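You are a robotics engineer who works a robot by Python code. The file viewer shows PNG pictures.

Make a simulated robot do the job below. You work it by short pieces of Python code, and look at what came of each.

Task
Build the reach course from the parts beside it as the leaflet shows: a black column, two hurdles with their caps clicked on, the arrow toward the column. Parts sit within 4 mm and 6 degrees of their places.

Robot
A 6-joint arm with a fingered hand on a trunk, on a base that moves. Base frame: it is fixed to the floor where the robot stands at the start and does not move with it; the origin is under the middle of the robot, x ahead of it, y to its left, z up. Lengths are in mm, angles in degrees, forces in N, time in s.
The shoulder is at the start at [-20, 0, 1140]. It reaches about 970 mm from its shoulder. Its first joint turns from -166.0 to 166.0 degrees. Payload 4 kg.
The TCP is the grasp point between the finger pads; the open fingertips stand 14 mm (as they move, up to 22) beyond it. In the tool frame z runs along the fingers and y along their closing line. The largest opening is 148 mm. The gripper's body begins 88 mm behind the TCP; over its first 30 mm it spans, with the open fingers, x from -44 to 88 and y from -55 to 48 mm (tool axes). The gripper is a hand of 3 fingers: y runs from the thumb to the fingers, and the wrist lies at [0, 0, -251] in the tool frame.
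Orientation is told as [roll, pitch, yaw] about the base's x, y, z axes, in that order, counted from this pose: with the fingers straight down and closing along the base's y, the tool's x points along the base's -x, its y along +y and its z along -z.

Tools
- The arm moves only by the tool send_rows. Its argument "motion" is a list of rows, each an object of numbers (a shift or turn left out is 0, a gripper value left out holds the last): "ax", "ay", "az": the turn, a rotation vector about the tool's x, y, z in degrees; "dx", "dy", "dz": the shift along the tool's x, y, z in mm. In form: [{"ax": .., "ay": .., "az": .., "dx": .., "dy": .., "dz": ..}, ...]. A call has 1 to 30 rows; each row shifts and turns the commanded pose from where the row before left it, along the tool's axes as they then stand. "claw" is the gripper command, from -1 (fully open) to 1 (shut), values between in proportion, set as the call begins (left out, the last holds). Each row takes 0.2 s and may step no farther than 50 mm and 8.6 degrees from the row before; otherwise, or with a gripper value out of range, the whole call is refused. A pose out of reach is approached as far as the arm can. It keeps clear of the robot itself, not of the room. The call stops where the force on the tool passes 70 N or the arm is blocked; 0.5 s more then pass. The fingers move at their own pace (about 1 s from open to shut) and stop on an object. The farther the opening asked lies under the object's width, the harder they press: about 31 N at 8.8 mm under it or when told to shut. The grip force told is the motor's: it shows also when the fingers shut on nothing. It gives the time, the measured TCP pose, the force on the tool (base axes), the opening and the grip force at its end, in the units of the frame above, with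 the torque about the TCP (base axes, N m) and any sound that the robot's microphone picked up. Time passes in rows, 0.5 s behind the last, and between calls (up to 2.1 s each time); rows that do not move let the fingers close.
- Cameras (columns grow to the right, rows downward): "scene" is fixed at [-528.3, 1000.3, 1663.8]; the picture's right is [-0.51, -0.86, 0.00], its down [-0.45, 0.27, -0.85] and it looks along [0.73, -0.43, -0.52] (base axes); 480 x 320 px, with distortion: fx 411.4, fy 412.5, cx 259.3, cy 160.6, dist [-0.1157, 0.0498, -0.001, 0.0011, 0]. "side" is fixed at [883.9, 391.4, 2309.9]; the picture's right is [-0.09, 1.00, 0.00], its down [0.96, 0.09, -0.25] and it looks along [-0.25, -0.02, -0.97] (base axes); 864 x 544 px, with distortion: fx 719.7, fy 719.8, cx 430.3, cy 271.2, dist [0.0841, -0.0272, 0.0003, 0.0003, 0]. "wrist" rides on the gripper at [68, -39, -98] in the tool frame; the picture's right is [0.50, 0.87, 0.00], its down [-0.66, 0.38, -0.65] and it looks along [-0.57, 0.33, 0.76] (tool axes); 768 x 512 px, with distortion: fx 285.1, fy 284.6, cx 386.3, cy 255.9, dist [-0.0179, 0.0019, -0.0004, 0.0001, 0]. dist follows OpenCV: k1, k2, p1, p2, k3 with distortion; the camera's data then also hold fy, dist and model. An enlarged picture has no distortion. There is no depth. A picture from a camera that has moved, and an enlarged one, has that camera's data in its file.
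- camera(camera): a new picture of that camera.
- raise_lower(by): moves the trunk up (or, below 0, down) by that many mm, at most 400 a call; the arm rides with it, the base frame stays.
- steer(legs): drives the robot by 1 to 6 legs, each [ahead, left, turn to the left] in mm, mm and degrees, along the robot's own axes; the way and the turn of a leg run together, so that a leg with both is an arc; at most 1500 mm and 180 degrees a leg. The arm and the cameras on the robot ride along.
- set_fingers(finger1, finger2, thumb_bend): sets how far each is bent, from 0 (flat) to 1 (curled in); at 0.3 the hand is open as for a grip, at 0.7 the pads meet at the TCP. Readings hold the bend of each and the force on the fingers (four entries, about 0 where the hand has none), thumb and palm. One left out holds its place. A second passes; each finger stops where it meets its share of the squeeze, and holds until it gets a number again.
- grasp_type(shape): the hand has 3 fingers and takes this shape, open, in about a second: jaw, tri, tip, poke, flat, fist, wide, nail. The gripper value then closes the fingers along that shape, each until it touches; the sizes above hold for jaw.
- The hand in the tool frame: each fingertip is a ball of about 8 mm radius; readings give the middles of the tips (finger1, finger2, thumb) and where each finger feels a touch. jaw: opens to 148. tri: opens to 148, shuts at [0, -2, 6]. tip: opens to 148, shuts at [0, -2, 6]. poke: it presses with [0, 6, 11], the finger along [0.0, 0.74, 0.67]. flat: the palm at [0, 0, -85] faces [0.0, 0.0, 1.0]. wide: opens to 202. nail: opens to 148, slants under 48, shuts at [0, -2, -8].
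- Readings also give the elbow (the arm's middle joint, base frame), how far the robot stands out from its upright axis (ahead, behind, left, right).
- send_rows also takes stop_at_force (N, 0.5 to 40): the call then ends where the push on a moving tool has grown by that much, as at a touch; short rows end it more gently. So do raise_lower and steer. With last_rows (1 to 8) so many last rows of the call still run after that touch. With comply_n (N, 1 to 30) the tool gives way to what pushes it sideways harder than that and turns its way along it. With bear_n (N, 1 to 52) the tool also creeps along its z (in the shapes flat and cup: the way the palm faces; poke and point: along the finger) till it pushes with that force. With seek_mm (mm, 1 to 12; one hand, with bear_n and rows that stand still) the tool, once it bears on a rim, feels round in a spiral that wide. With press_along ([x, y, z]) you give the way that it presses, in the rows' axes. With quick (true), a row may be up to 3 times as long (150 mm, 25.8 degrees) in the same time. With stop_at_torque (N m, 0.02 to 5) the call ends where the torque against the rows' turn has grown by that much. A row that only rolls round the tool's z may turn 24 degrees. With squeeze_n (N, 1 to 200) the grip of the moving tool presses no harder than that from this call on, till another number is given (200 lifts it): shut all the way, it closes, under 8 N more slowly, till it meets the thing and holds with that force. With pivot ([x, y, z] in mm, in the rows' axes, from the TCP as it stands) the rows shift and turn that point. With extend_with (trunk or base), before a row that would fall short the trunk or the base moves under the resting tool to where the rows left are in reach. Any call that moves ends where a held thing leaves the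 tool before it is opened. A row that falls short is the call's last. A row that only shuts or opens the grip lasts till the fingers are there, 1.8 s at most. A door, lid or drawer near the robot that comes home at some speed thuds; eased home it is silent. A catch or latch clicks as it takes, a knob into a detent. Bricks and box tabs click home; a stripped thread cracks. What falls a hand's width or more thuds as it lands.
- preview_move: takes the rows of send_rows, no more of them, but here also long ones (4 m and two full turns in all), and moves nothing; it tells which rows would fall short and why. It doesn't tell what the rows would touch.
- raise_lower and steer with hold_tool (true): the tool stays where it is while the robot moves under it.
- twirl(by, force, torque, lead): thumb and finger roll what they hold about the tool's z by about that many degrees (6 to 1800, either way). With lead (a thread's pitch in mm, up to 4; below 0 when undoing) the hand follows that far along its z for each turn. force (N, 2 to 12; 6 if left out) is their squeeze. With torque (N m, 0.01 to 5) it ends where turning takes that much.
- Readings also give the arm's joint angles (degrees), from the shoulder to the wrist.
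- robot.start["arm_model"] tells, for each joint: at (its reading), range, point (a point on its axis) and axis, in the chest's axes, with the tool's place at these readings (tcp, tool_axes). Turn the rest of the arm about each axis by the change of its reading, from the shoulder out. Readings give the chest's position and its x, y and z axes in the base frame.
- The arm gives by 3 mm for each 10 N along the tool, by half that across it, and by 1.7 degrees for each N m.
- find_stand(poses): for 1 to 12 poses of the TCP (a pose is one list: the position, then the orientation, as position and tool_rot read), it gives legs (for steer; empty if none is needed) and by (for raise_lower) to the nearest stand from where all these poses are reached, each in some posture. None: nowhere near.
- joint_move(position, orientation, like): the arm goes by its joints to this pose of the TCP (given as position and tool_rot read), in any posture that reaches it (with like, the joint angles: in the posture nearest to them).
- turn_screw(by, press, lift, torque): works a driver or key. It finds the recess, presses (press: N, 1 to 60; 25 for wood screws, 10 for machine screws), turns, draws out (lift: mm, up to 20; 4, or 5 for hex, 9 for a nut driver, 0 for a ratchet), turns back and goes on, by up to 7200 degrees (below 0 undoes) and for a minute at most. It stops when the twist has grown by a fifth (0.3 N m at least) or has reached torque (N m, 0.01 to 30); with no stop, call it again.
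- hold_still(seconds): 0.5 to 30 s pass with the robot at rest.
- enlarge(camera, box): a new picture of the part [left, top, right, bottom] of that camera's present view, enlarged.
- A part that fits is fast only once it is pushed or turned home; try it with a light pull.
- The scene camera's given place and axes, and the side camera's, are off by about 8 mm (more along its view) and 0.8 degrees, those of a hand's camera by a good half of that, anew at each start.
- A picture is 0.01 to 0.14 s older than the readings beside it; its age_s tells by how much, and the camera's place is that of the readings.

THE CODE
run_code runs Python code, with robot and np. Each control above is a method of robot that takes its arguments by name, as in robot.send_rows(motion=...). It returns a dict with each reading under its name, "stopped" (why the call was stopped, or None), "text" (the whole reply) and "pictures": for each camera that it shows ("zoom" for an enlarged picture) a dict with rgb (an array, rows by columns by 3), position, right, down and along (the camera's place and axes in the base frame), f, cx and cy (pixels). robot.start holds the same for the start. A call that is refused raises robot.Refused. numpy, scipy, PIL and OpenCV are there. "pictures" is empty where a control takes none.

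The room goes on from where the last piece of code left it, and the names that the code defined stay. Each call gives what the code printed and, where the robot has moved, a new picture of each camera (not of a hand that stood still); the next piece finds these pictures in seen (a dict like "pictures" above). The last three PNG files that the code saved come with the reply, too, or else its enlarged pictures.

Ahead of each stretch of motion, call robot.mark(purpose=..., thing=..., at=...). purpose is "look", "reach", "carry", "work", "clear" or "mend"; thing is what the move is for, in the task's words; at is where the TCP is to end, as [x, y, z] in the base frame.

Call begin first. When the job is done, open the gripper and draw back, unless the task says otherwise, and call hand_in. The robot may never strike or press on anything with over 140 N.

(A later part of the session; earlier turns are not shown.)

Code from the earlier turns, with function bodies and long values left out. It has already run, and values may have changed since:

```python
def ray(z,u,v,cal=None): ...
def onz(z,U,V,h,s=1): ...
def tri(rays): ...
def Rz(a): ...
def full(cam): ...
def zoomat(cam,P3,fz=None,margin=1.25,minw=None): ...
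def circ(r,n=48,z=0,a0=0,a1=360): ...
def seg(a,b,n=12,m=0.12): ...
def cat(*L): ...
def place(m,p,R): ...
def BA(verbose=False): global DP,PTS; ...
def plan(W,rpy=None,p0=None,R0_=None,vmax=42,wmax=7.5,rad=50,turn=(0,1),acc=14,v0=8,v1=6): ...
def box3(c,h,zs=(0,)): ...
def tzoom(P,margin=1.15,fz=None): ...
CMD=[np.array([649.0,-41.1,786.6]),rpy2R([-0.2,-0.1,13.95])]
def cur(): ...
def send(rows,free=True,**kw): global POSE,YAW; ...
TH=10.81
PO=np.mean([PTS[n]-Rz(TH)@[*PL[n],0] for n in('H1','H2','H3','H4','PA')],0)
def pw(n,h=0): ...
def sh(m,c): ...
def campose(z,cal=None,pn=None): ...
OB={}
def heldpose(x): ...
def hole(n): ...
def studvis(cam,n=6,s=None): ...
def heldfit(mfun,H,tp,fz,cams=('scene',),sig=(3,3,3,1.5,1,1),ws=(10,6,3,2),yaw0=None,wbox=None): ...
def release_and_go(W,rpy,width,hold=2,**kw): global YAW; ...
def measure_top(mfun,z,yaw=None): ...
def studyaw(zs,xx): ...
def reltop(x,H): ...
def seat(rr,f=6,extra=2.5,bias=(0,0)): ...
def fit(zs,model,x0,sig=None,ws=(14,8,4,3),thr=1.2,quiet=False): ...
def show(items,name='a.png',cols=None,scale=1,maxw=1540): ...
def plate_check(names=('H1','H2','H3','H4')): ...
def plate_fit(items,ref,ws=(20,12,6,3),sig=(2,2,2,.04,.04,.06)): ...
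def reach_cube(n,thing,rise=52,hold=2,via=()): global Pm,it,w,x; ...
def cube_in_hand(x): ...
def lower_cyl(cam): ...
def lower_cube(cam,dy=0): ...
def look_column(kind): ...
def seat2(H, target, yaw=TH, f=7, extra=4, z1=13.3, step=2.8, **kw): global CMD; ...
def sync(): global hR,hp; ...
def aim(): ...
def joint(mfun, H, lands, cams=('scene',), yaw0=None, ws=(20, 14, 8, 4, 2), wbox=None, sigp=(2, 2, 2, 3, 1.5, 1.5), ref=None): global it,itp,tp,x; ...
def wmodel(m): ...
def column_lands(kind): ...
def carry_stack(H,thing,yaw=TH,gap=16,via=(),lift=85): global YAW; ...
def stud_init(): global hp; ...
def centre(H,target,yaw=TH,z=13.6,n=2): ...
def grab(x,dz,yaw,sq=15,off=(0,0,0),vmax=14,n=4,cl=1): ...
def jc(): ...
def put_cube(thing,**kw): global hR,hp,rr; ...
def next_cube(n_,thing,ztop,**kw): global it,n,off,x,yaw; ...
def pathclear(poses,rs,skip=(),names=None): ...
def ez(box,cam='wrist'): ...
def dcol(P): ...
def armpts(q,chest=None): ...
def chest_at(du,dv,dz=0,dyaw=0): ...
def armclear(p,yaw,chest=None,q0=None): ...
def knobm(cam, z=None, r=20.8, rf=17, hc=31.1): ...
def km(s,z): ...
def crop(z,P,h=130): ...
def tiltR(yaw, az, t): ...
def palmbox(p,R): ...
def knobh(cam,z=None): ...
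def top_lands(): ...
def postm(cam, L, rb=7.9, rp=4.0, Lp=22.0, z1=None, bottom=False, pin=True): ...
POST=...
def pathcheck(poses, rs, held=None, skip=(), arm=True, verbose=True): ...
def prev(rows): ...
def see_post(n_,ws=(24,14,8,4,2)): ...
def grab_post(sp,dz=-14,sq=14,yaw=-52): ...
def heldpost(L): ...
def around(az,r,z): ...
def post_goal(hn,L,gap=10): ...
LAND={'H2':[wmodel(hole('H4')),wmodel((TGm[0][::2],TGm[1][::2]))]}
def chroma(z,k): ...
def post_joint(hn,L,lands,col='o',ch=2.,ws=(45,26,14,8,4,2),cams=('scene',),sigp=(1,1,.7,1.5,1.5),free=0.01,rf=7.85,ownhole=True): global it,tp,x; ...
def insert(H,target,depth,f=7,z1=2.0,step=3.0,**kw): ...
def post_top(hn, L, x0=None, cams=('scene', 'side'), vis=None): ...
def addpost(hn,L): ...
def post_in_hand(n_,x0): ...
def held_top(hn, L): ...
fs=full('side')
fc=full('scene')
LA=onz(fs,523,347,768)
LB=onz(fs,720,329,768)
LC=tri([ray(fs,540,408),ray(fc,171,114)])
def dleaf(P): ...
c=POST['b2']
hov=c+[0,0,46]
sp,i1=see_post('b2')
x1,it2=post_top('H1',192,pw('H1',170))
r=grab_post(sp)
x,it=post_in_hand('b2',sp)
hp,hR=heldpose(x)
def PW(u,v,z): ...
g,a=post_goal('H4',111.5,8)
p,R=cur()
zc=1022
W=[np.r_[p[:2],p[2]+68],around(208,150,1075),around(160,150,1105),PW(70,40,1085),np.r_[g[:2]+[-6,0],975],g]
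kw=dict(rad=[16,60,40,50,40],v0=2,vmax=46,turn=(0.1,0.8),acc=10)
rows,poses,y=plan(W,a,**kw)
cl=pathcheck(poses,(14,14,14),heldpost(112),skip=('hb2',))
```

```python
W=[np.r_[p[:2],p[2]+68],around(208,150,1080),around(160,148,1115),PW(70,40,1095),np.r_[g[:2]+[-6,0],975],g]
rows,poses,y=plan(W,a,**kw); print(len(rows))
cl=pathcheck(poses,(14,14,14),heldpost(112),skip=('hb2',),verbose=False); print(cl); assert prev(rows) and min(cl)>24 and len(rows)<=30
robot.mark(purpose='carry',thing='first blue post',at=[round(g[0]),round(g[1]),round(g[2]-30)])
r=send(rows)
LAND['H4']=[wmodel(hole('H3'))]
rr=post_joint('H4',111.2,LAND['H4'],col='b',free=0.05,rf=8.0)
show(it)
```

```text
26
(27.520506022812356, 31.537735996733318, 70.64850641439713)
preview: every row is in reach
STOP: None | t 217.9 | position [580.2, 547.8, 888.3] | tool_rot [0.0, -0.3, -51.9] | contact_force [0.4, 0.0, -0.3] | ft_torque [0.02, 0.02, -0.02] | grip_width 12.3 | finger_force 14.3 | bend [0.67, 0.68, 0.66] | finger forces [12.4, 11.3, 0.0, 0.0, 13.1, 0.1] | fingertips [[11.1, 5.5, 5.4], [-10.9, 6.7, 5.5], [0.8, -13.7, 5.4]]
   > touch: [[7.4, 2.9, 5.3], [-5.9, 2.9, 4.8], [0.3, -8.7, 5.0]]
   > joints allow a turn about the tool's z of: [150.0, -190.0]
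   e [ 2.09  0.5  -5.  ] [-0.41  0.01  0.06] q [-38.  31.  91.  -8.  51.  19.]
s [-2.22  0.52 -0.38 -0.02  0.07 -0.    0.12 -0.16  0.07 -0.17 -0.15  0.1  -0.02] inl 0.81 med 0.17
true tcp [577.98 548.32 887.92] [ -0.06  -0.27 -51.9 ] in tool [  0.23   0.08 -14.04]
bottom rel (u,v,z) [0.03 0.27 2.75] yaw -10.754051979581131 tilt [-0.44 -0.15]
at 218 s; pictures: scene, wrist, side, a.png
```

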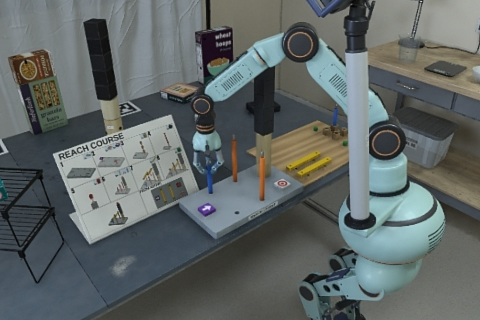

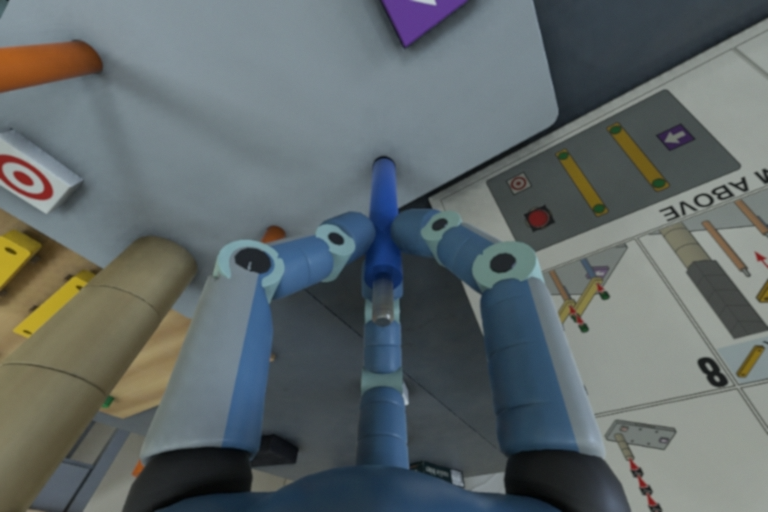

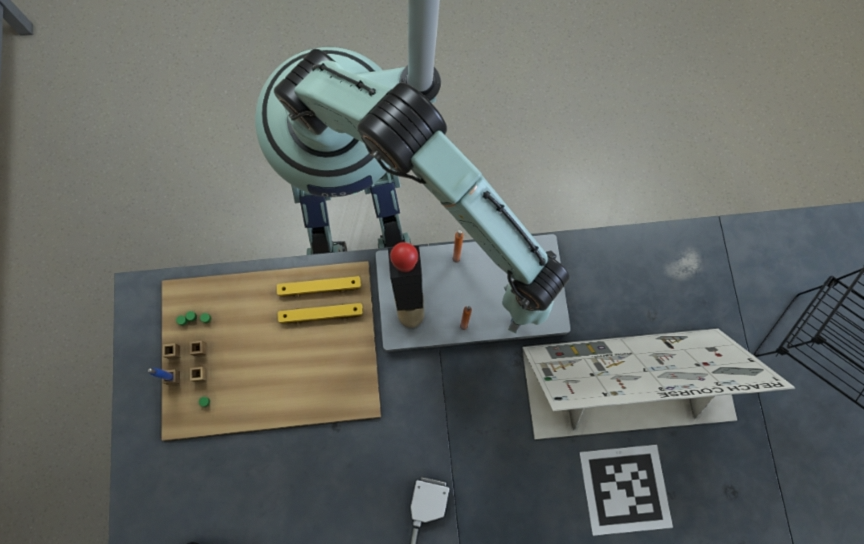

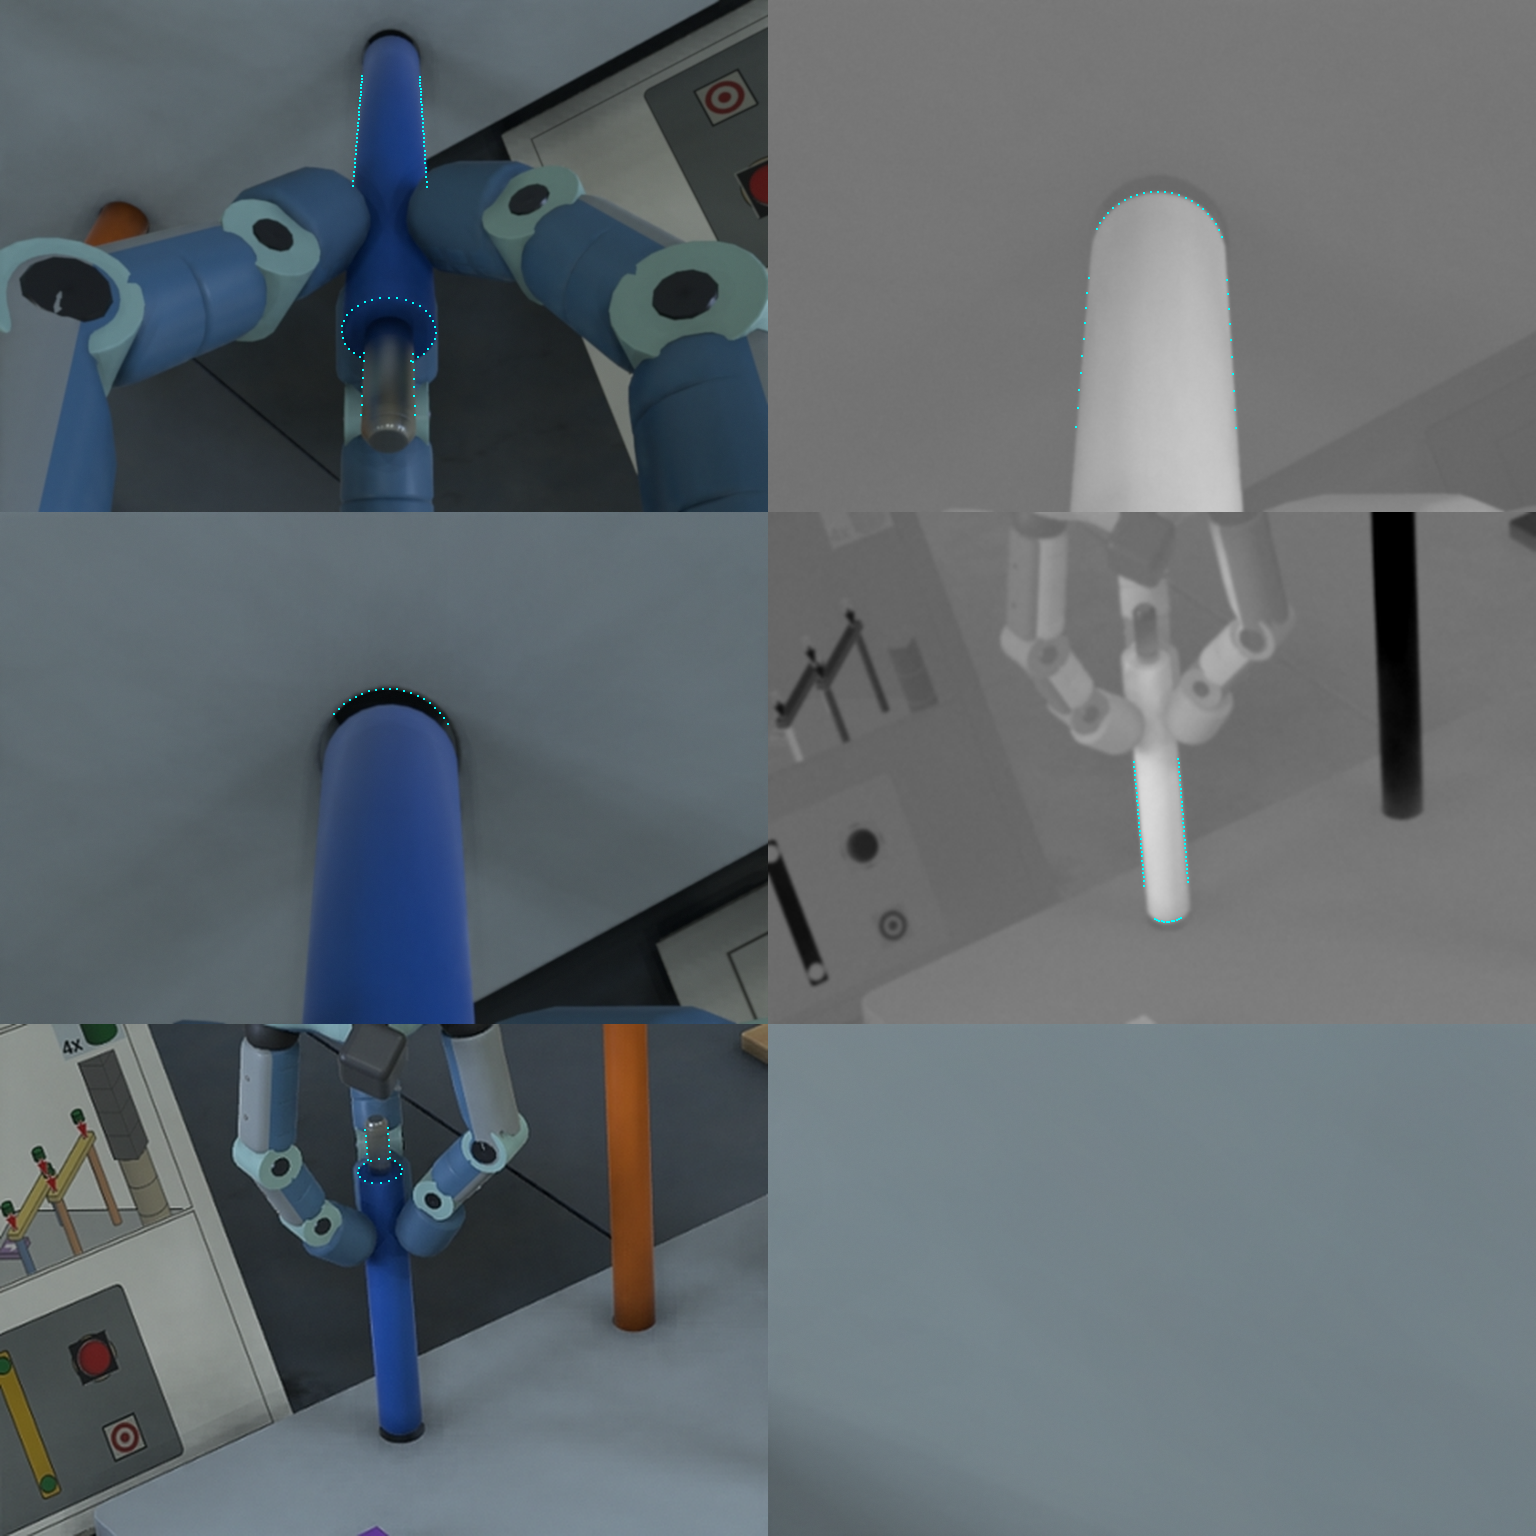

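```python
r=insert(111.5,pw('H4'),23.5,z1=1.0)
xx,it2=held_top('H4',112); p,R=cur()
show(it2+[(tzoom((box3(pw('H4'),14,(0,25))-p)@R,1.1),None)])
```

```text
STOP: None | t 220.2 | position [578.1, 547.3, 863.3] | tool_rot [0.4, 0.0, -51.9] | contact_force [0.0, 0.0, -1.0] | ft_torque [-0.02, -0.01, 0.01] | grip_width 12.4 | finger_force 13.9 | bend [0.68, 0.68, 0.66] | finger forces [12.4, 11.3, 0.1, 0.0, 13.0, 0.1] | fingertips [[11.1, 5.5, 5.4], [-10.6, 5.5, 4.9], [0.8, -13.7, 5.4]]
   > touch: [[8.2, 2.8, 5.7], [-5.9, 2.9, 4.7], [-0.5, -8.8, 5.4]]
   > joints allow a turn about the tool's z of: [150.0, -190.0]
   e [-0.16 -0.01  1.43] [ 0.06 -0.34 -0.  ] q [-37.  33.  92.  -8.  47.  19.]
fit [577.92 546.76 877.67   0.     0.27  -0.01] inl 0.80 med 0.36
shoulder rel hole (u,v,z) [-0.4  -0.67 89.76]
at 220 s; pictures: scene, wrist, side, a.png
```

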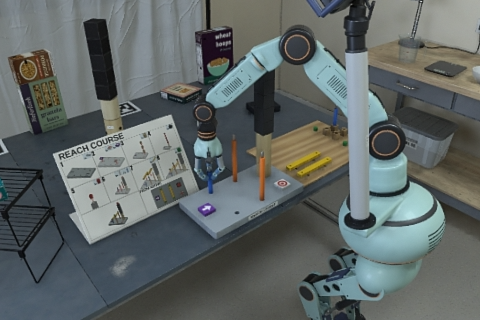

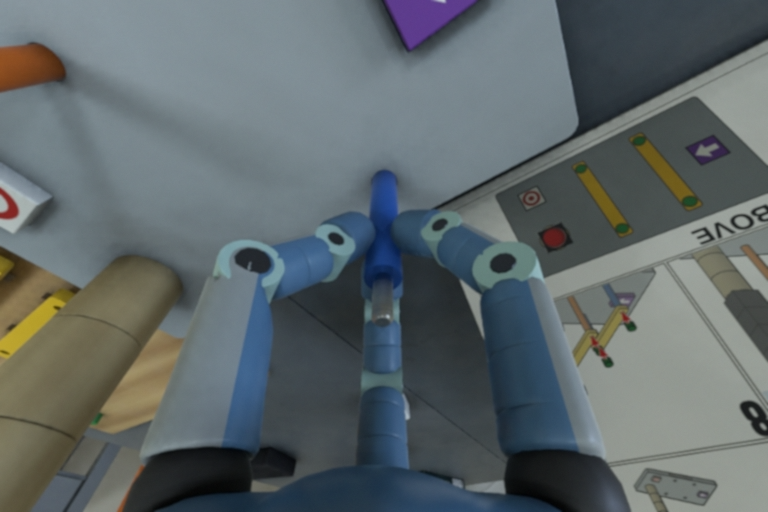

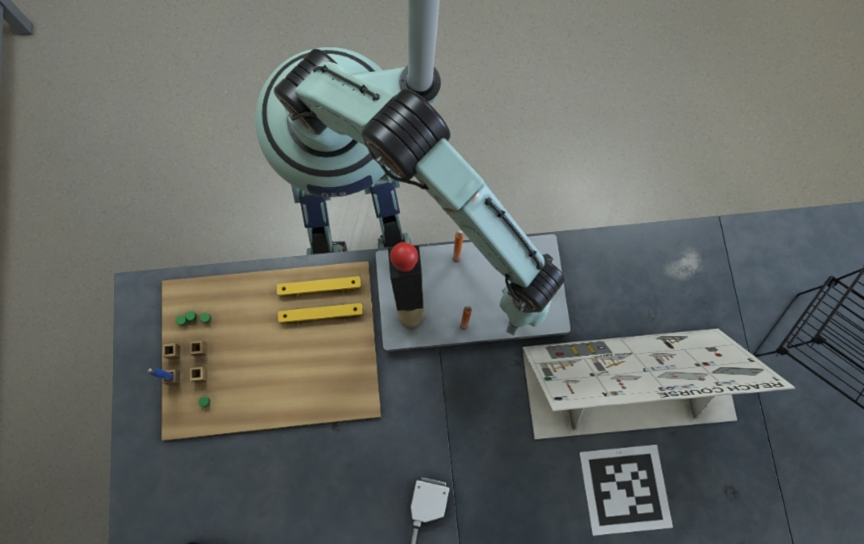

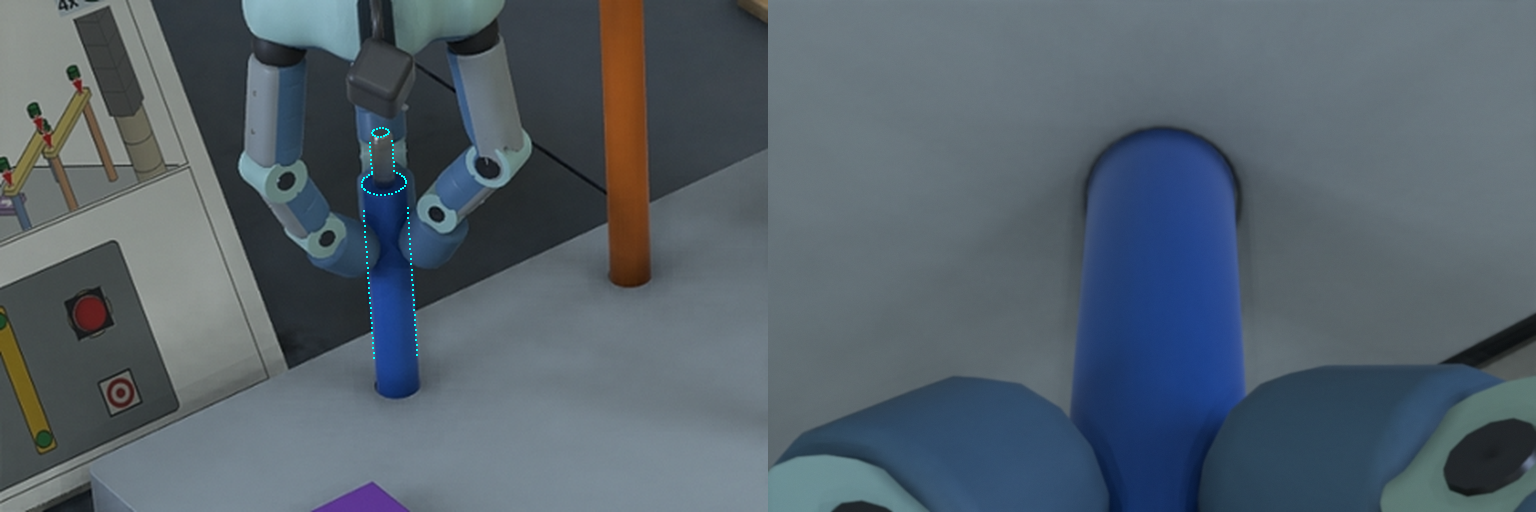

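```python
addpost('H4',112)
p,R=cur(); CMD[0]=pw('H4',90.0)-R@hp; p,R=cur(); print(p)
c=POST['b1']; hov=c+[0,0,48]; zc=1025
W=[np.r_[p[:2],945],PW(85,55,zc),around(160,148,zc),around(210,152,zc-10),hov+[-25,40,25],hov]
kw=dict(rad=[30,40,40,60,30],v0=5,vmax=47,turn=(0.1,0.8))
rows,poses,y=plan(W,[0,0,-52],**kw); print(len(rows)); cl=pathcheck(poses,(27,27,27)); print(cl); assert prev(rows) and cl[0]>7 and cl[2]>12
robot.mark(purpose='reach',thing='second blue post',at=[round(c[0]),round(c[1]),round(c[2]-14)])
r=release_and_go(W,[0,0,-52],38,2,**kw)
sp,i1=see_post('b1')
x4,it2=post_top('H4',112,pw('H4',90))
show([i1]+it2[:1])
```

```text
[578.28 547.31 863.87]
24
hand 9P4 13P4 27P4 55P2 45P2 54P1 30P1 30P1 38P1 55col 57col 61col 73col 92col 120col 155col 194col 175b1 133b1 94b1 56b1 30b1 20b1 20b1
arm 69 74 81 86 91 83 67 64 64 61 65 67 77 98 128 164 203 233 252 244 241 240 242 244
q range [-39. -20.  77.  -8.  48. -71.] [ 44.  35. 138.   8.  61.  19.]
(8.832287568942437, 999, 60.276274621415894)
preview: every row is in reach
26 rows STOP: None | t 226.7 | position [757.6, -161.1, 927.6] | tool_rot [0.1, 0.1, -52.4] | contact_force [0.0, -0.6, -0.7] | ft_torque [0.01, 0.0, 0.02] | grip_width 39.1 | finger_force 0.0 | bend [0.6, 0.6, 0.59] | finger forces [0.0, 0.1, 0.0, 0.1, 0.0, 0.0] | fingertips [[22.4, 12.9, 6.5], [-22.9, 13.0, 5.5], [0.2, -27.6, 5.3]]
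   > joints allow a turn about the tool's z of: [240.0, -100.0]
   e [-1.1  -1.32  0.3 ] [ 0.14 -0.02 -0.4 ] q [ 44.  35.  78.   8.  60. -71.]
fit [ 758.75 -159.23  881.5    -0.      0.08] inl 0.89 med 0.32
seen-known [0.05 0.55 2.2 ]
fit [577.68 547.43 878.5   -0.     0.38   0.79] inl 0.91 med 0.41
shoulder rel hole (u,v,z) [-0.51  0.04 90.59] tilt [0.38 0.79]
at 227 s; pictures: scene, wrist, side, a.png
```

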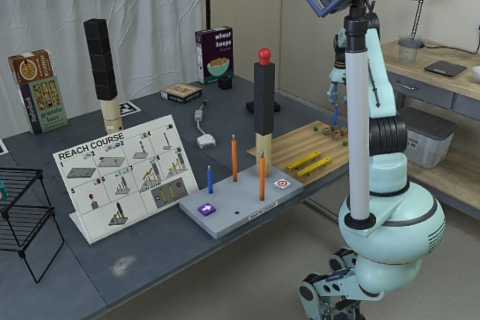

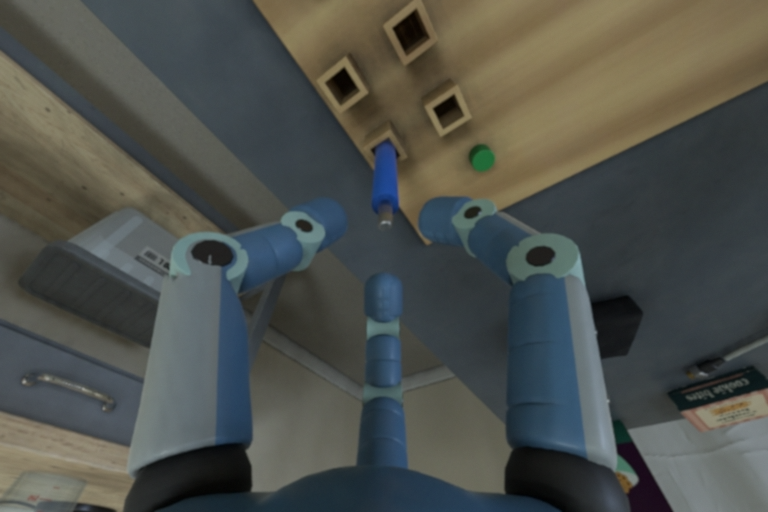

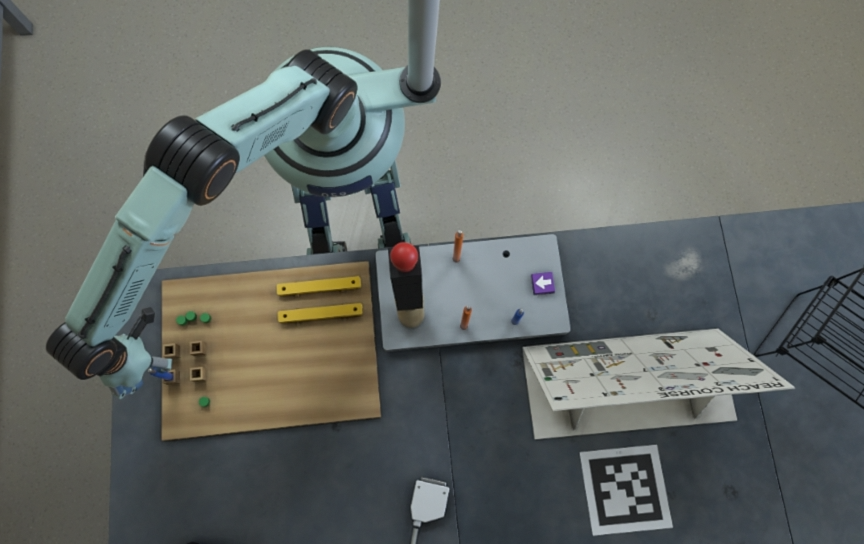

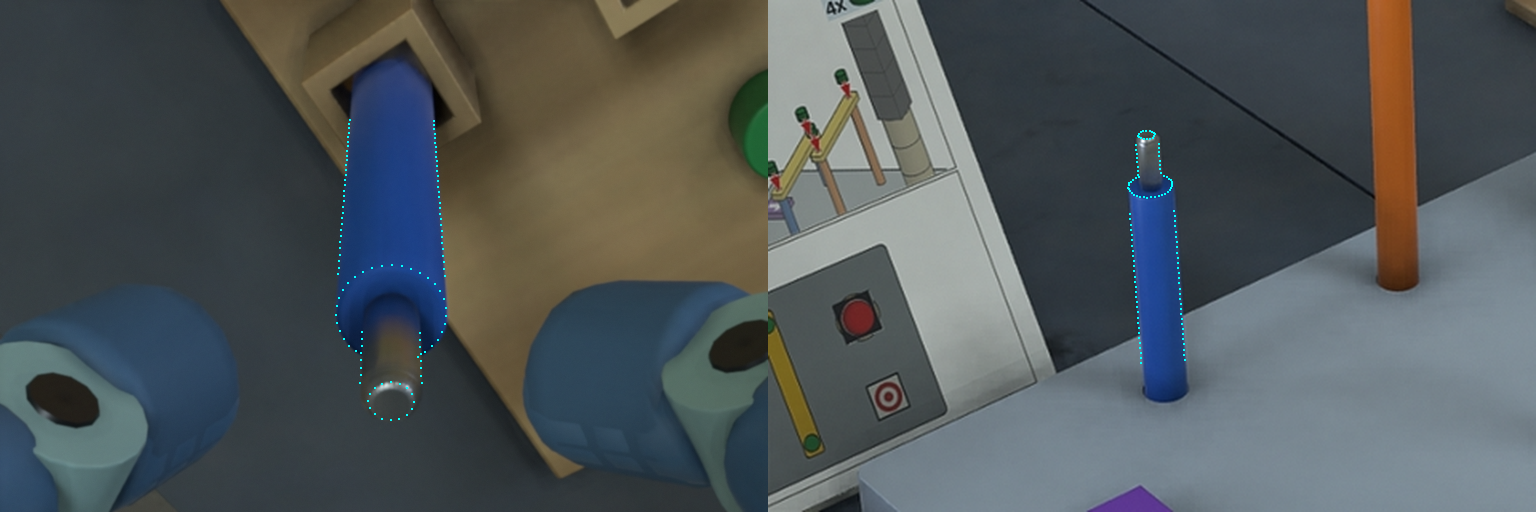

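```python
r=grab_post(sp); assert min(np.array(r['finger forces'])[[0,1,4]])>5
x,it=post_in_hand('b1',sp); hp,hR=heldpose(x); OB.pop('b1'); assert fit.q[0]>0.5
CMD[0]=CMD[0]+(POST['b1']+[0,0,0.7]-x[:3])*[0,0,1]
g,a=post_goal('H3',111.5,11); p,R=cur(); zc=1020
W=[np.r_[p[:2],p[2]+68],around(210,152,zc-10),PW(-62,-15,zc),PW(-35,85,zc-25),np.r_[g[:2],950],g]
kw=dict(rad=[16,60,50,40,30],v0=2,vmax=46,turn=(0.1,0.8),acc=10)
rows,poses,y=plan(W,a,**kw); print(len(rows),g,a)
cl=pathcheck(poses,(14,14,14),heldpost(112),skip=('hb1',)); print(cl); assert prev(rows) and min(cl)>24 and len(rows)<=30
robot.mark(purpose='carry',thing='second blue post',at=[round(g[0]),round(g[1]),round(g[2]-33)])
r=send(rows)
LAND['H3']=[]
rr=post_joint('H3',111.2,LAND['H3'],col='b',free=0.05,rf=8.0)
show(it[:4])
```

```text
STOP: None | t 228.0 | position [758.5, -158.6, 866.5] | tool_rot [0.0, 0.0, -52.4] | contact_force [0.3, 0.3, -0.6] | ft_torque [0.05, -0.03, 0.02] | grip_width 27.4 | finger_force 0.2 | bend [0.63, 0.63, 0.62] | finger forces [0.0, 0.0, 0.0, 0.0, 0.0, 0.0] | fingertips [[18.2, 10.6, 6.1], [-19.1, 11.7, 6.3], [-0.6, -22.3, 6.1]]
   > joints allow a turn about the tool's z of: [240.0, -100.0]
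   e [-0.25  0.63 -1.  ] [ 0.  -0.  -0.4] q [ 43.  40.  80.   9.  53. -71.]
STOP: None | t 229.9 | position [758.6, -158.8, 866.9] | tool_rot [0.2, -0.1, -52.3] | contact_force [0.0, -0.3, -0.1] | ft_torque [-0.02, 0.03, 0.01] | grip_width 10.6 | finger_force 9.8 | bend [0.67, 0.67, 0.67] | finger forces [8.4, 9.4, 0.1, 0.1, 9.0, 0.0] | fingertips [[11.7, 6.4, 6.2], [-11.0, 7.0, 5.4], [0.0, -12.7, 6.3]]
   > mean force: [-0.05, -0.1, 0.19]
   > touch: [[7.3, 3.2, 5.3], [-6.6, 4.5, 5.8], [1.4, -8.4, 5.5]]
   > joints allow a turn about the tool's z of: [240.0, -100.0]
   e [-0.09  0.28 -0.35] [ 0.04 -0.22 -0.2 ] q [ 43.  40.  80.   9.  53. -71.]
fit [ 759.18 -159.5   880.87   -0.43   -0.  ] inl 0.61 med 0.53
in tool [ -0.71   0.11 -13.7 ] tilt [ 0.4  -0.16]
25 [430.3  519.75 896.7 ] [ -0.32  -0.24 -52.15]
hand 65hb2 80hb2 104hb2 124hb2 130ho2 138ho2 155ho2 178ho2 207col 168col 132col 100col 75col 63col 63col 71col 67P1 53P1 36P1 39P1 60P1 73P1 67P1 58P1 55P1
held 32hb2 32hb2 40hb2 46hb2 49hb2 60ho2 88ho2 124ho2 159capC 196capC 184col 151col 125col 110col 108col 111P1 75P1 49P1 38P1 52P1 76P1 89P1 94P1 94P1 94P1
arm 242 242 243 242 240 243 249 236 211 172 136 104 79 66 67 75 89 105 122 139 154 153 147 144 142
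q range [-53. -20.  78. -12.  42. -71.] [ 44.  40. 138.   8.  59.  36.]
(33.29412525286152, 32.28929575820455, 64.4839744795022)
preview: every row is in reach
STOP: None | t 235.3 | position [429.9, 517.2, 896.1] | tool_rot [-0.3, -0.5, -51.9] | contact_force [0.5, 0.3, 0.4] | ft_torque [-0.04, 0.02, 0.01] | grip_width 10.6 | finger_force 9.6 | bend [0.67, 0.67, 0.67] | finger forces [8.3, 10.1, 0.1, 0.0, 10.3, 0.0] | fingertips [[12.5, 5.9, 5.5], [-11.7, 5.8, 6.2], [0.0, -12.7, 6.3]]
   > touch: [[7.1, 4.2, 6.9], [-6.0, 2.4, 6.9], [0.2, -8.5, 6.7]]
   > joints allow a turn about the tool's z of: [130.0, -200.0]
   e [-0.4  -2.55 -0.6 ] [-0.19 -0.18  0.25] q [-51.  19. 114. -12.  41.  36.]
s [-1.83 -2.17 -1.18  0.01  0.02 -0.   -0.1   0.18  0.01  0.29  0.87  0.2  -0.02] inl 0.96 med 0.25
true tcp [428.37 516.95 895.38] [ -0.32  -0.28 -52.09] in tool [ -0.82   0.3  -13.7 ]
bottom rel (u,v,z) [-3.44 -1.22  9.78] yaw -10.755785520765698 tilt [0.48 0.73]
at 235 s; pictures: scene, wrist, side, a.png
```

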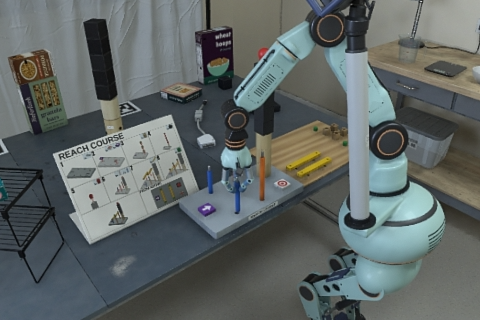

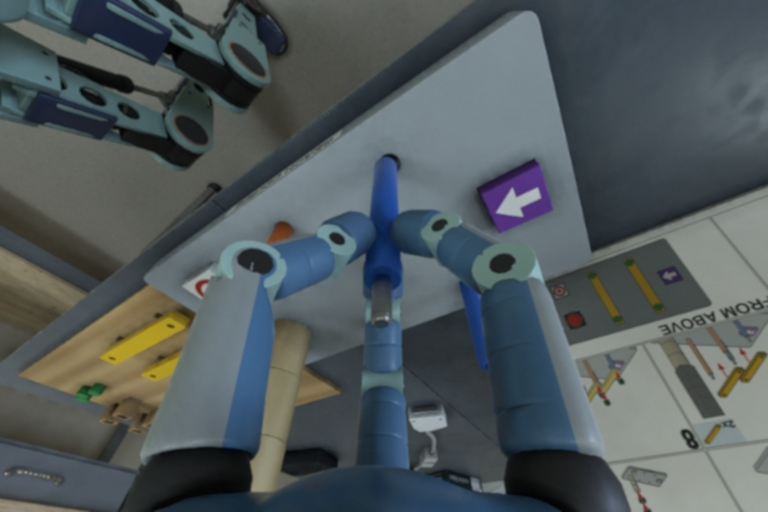

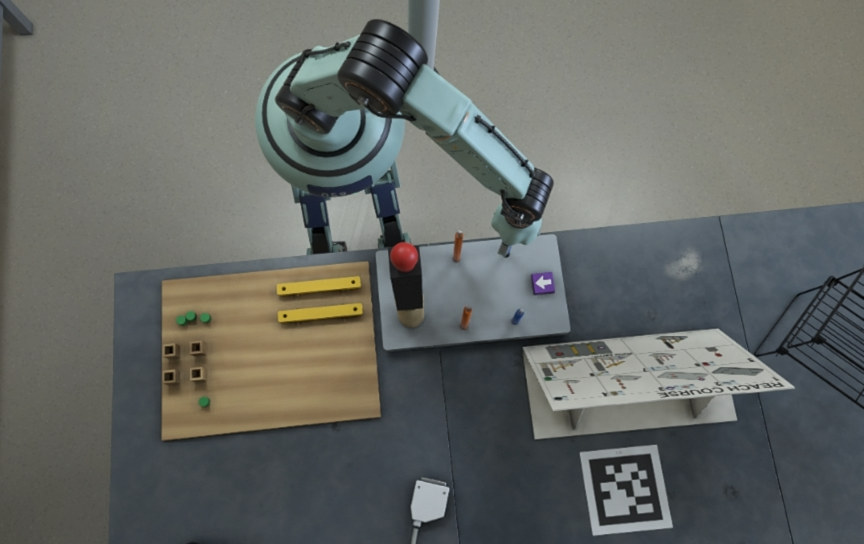

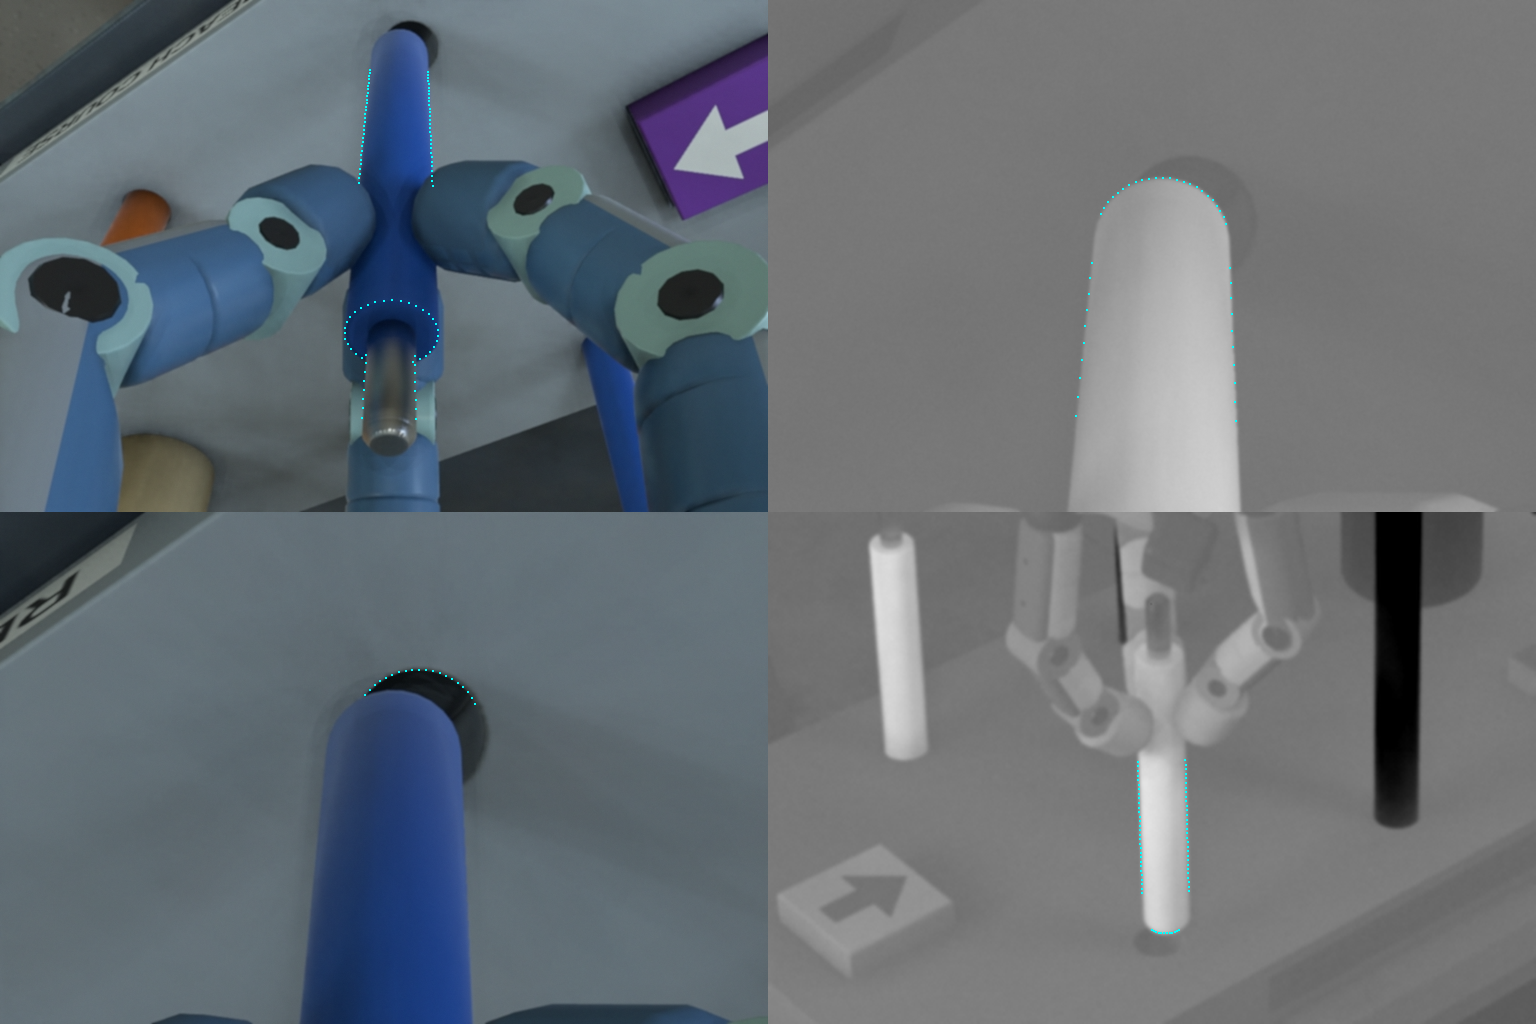

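```python
r=centre(111.5,pw('H3'),yaw=x[3],z=3.5,n=2)
rr=post_joint('H3',111.2,LAND['H3'],col='b',free=0.05,rf=8.0,ws=(16,10,6,4),sigp=(.5,.5,.5,.5,.5))
assert fit.q[0]>0.7 and np.hypot(*rr[:2])<1.8
r=insert(111.5,pw('H3'),23.8,z1=1.5)
xx,it2=held_top('H3',112); p,R=cur()
show(it2+[(tzoom((box3(pw('H3'),14,(0,25))-p)@R,1.1),None)])
```

```text
STOP: None | t 236.3 | position [432.9, 519.7, 890.1] | tool_rot [0.0, -1.1, -51.9] | contact_force [-0.5, 0.1, -0.8] | ft_torque [-0.02, -0.01, 0.01] | grip_width 10.8 | finger_force 9.7 | bend [0.67, 0.67, 0.67] | finger forces [8.3, 10.1, 0.0, 0.0, 10.3, 0.1] | fingertips [[12.5, 5.9, 5.5], [-11.7, 5.8, 6.2], [0.0, -12.7, 6.3]]
   > touch: [[7.4, 4.4, 6.6], [-7.2, 2.9, 6.5], [0.0, -7.7, 6.0]]
   > joints allow a turn about the tool's z of: [130.0, -210.0]
   e [2.63 0.1  0.9 ] [ 0.03 -0.02  0.19] q [-51.  20. 114. -13.  41.  37.]
s [-0.55  0.19 -0.27  0.1  -0.02  0.   -0.01  0.08 -0.    0.22  0.01  0.09 -0.01] inl 0.95 med 0.25
true tcp [430.38 519.81 889.15] [  0.05  -1.04 -52.05] in tool [ -0.82   0.37 -13.7 ]
bottom rel (u,v,z) [-0.09  0.22  3.67] yaw -10.711552243359439 tilt [-0.02  0.15]
STOP: None | t 238.8 | position [431.4, 519.8, 863.8] | tool_rot [0.0, -1.2, -51.9] | contact_force [0.2, -0.3, 2.5] | ft_torque [-0.04, -0.02, -0.02] | grip_width 11.2 | finger_force 11.5 | bend [0.68, 0.67, 0.67] | finger forces [9.2, 11.6, 0.0, 0.0, 11.0, 0.0] | fingertips [[10.1, 6.5, 4.7], [-11.7, 5.8, 6.2], [-0.1, -12.9, 5.4]]
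   > touch: [[7.3, 3.9, 5.1], [-6.4, 2.6, 6.3], [0.7, -7.5, 5.2]]
   > joints allow a turn about the tool's z of: [130.0, -210.0]
   e [1.15 0.21 1.91] [-0.17  0.1   0.14] q [-51.  23. 114. -14.  37.  38.]
fit [431.08 519.65 877.06  -0.    -0.2    0.15] inl 0.80 med 0.35
shoulder rel hole (u,v,z) [ 0.28  0.25 89.15]
at 239 s; pictures: scene, wrist, side, a.png
```

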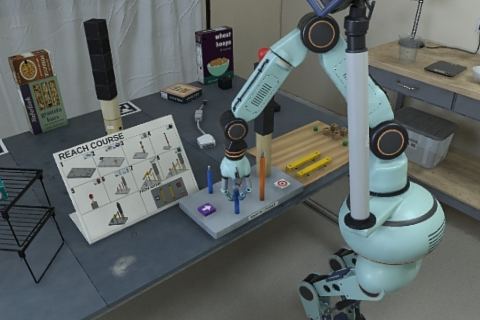

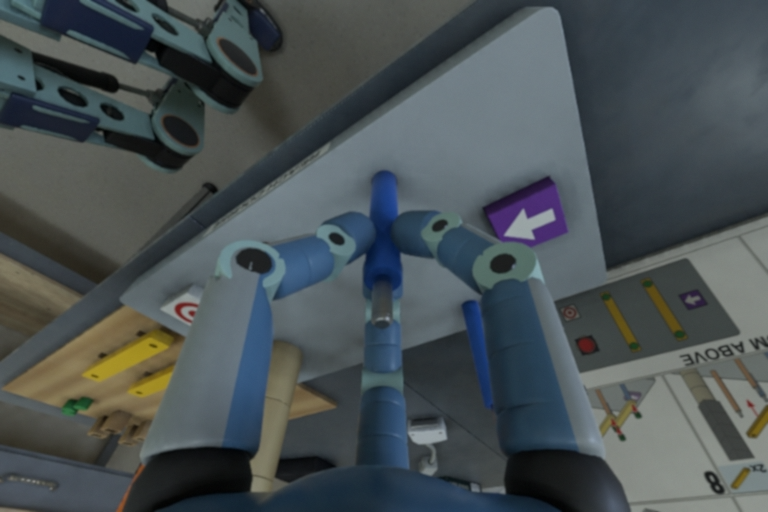

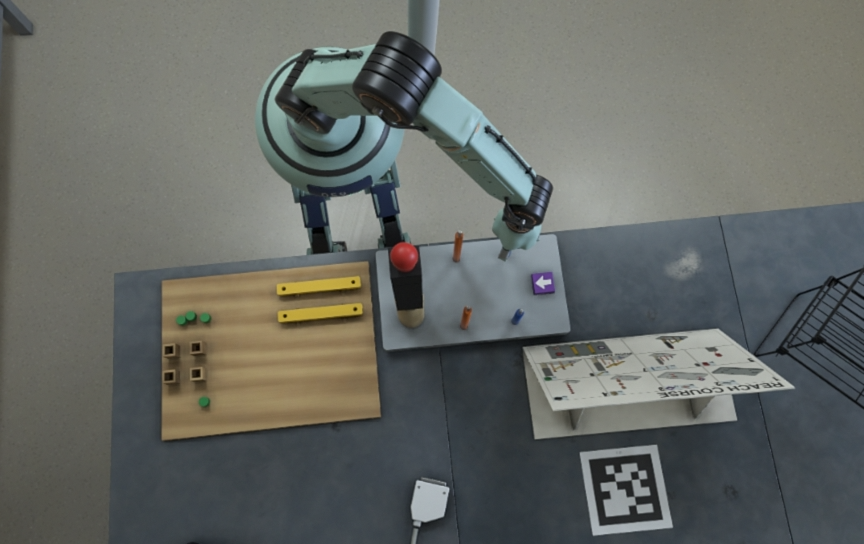

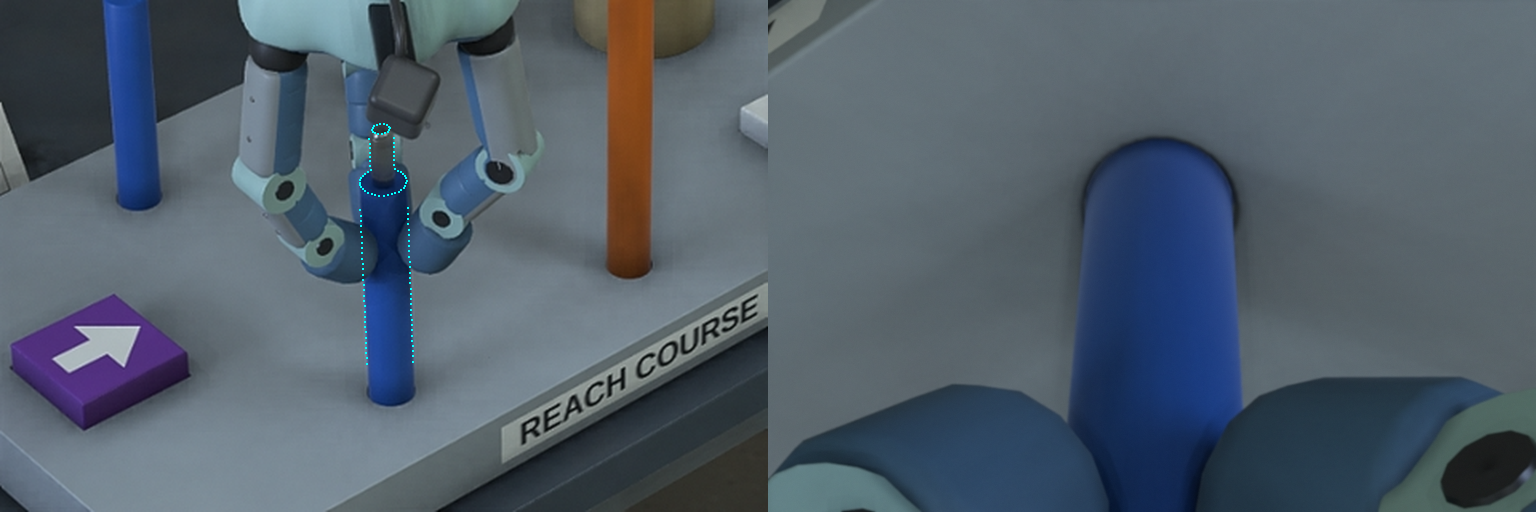

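```python
addpost('H3',112)
def barm(cam,z=None,w=12.,l=90.,h=12.,rh=4.43,ends=True):
    # origin at the top face's centre, x along the bar
    L=[sh(circ(rh,20),(75,0)),sh(circ(rh,20),(-75,0))]
    for s_ in(-1,1):
        L.append(seg((-l,s_*w,0),(l,s_*w,0),30,0.04))
        if s_*cam[1]>w+8: L.append(seg((-l,s_*w,-h),(l,s_*w,-h),30,0.04))
        if ends:
            L.append(seg((s_*l,-w,0),(s_*l,w,0),6,0.22))
            if s_*cam[0]>l+8: L.append(seg((s_*l,-w,-h),(s_*l,w,-h),6,0.22))
    return cat(*L)
BAR={}; items=[]
for n_ in('y1','y2'):
    c=(PTS[n_+'L']+PTS[n_+'R'])/2; B=np.array([c+Rz(TH)@[i*16,j*95,k] for i in(-1,1) for j in(-1,1) for k in(0,-20)])
    zs=[zoomat('side',B,margin=1.1),zoomat('scene',B,margin=1.1)]
    def mod(s,z):
        Rr=Rz(s[3]); return place(barm(Rr.T@(campose(z)[0]-s[:3]),None,s[4],s[5],s[6],s[7]),s[:3],Rr)
    s=fit(zs,mod,[*c,TH+90,12,90,12,4.43],[3,3,2,2,1,1,1,.5],ws=(8,5,3,2)); BAR[n_]=np.r_[s[:4],0,0]
    items+=[(z,mod(s,z)[0]) for z in zs]
show(items)
```

```text
fit [537.67 119.04 786.77 100.8   11.89  89.89  11.52   4.38] inl 0.98 med 0.12
fit [596.64 130.21 786.68 100.81  11.92  89.87  11.46   4.38] inl 0.98 med 0.13
at 239 s; pictures: a.png
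```

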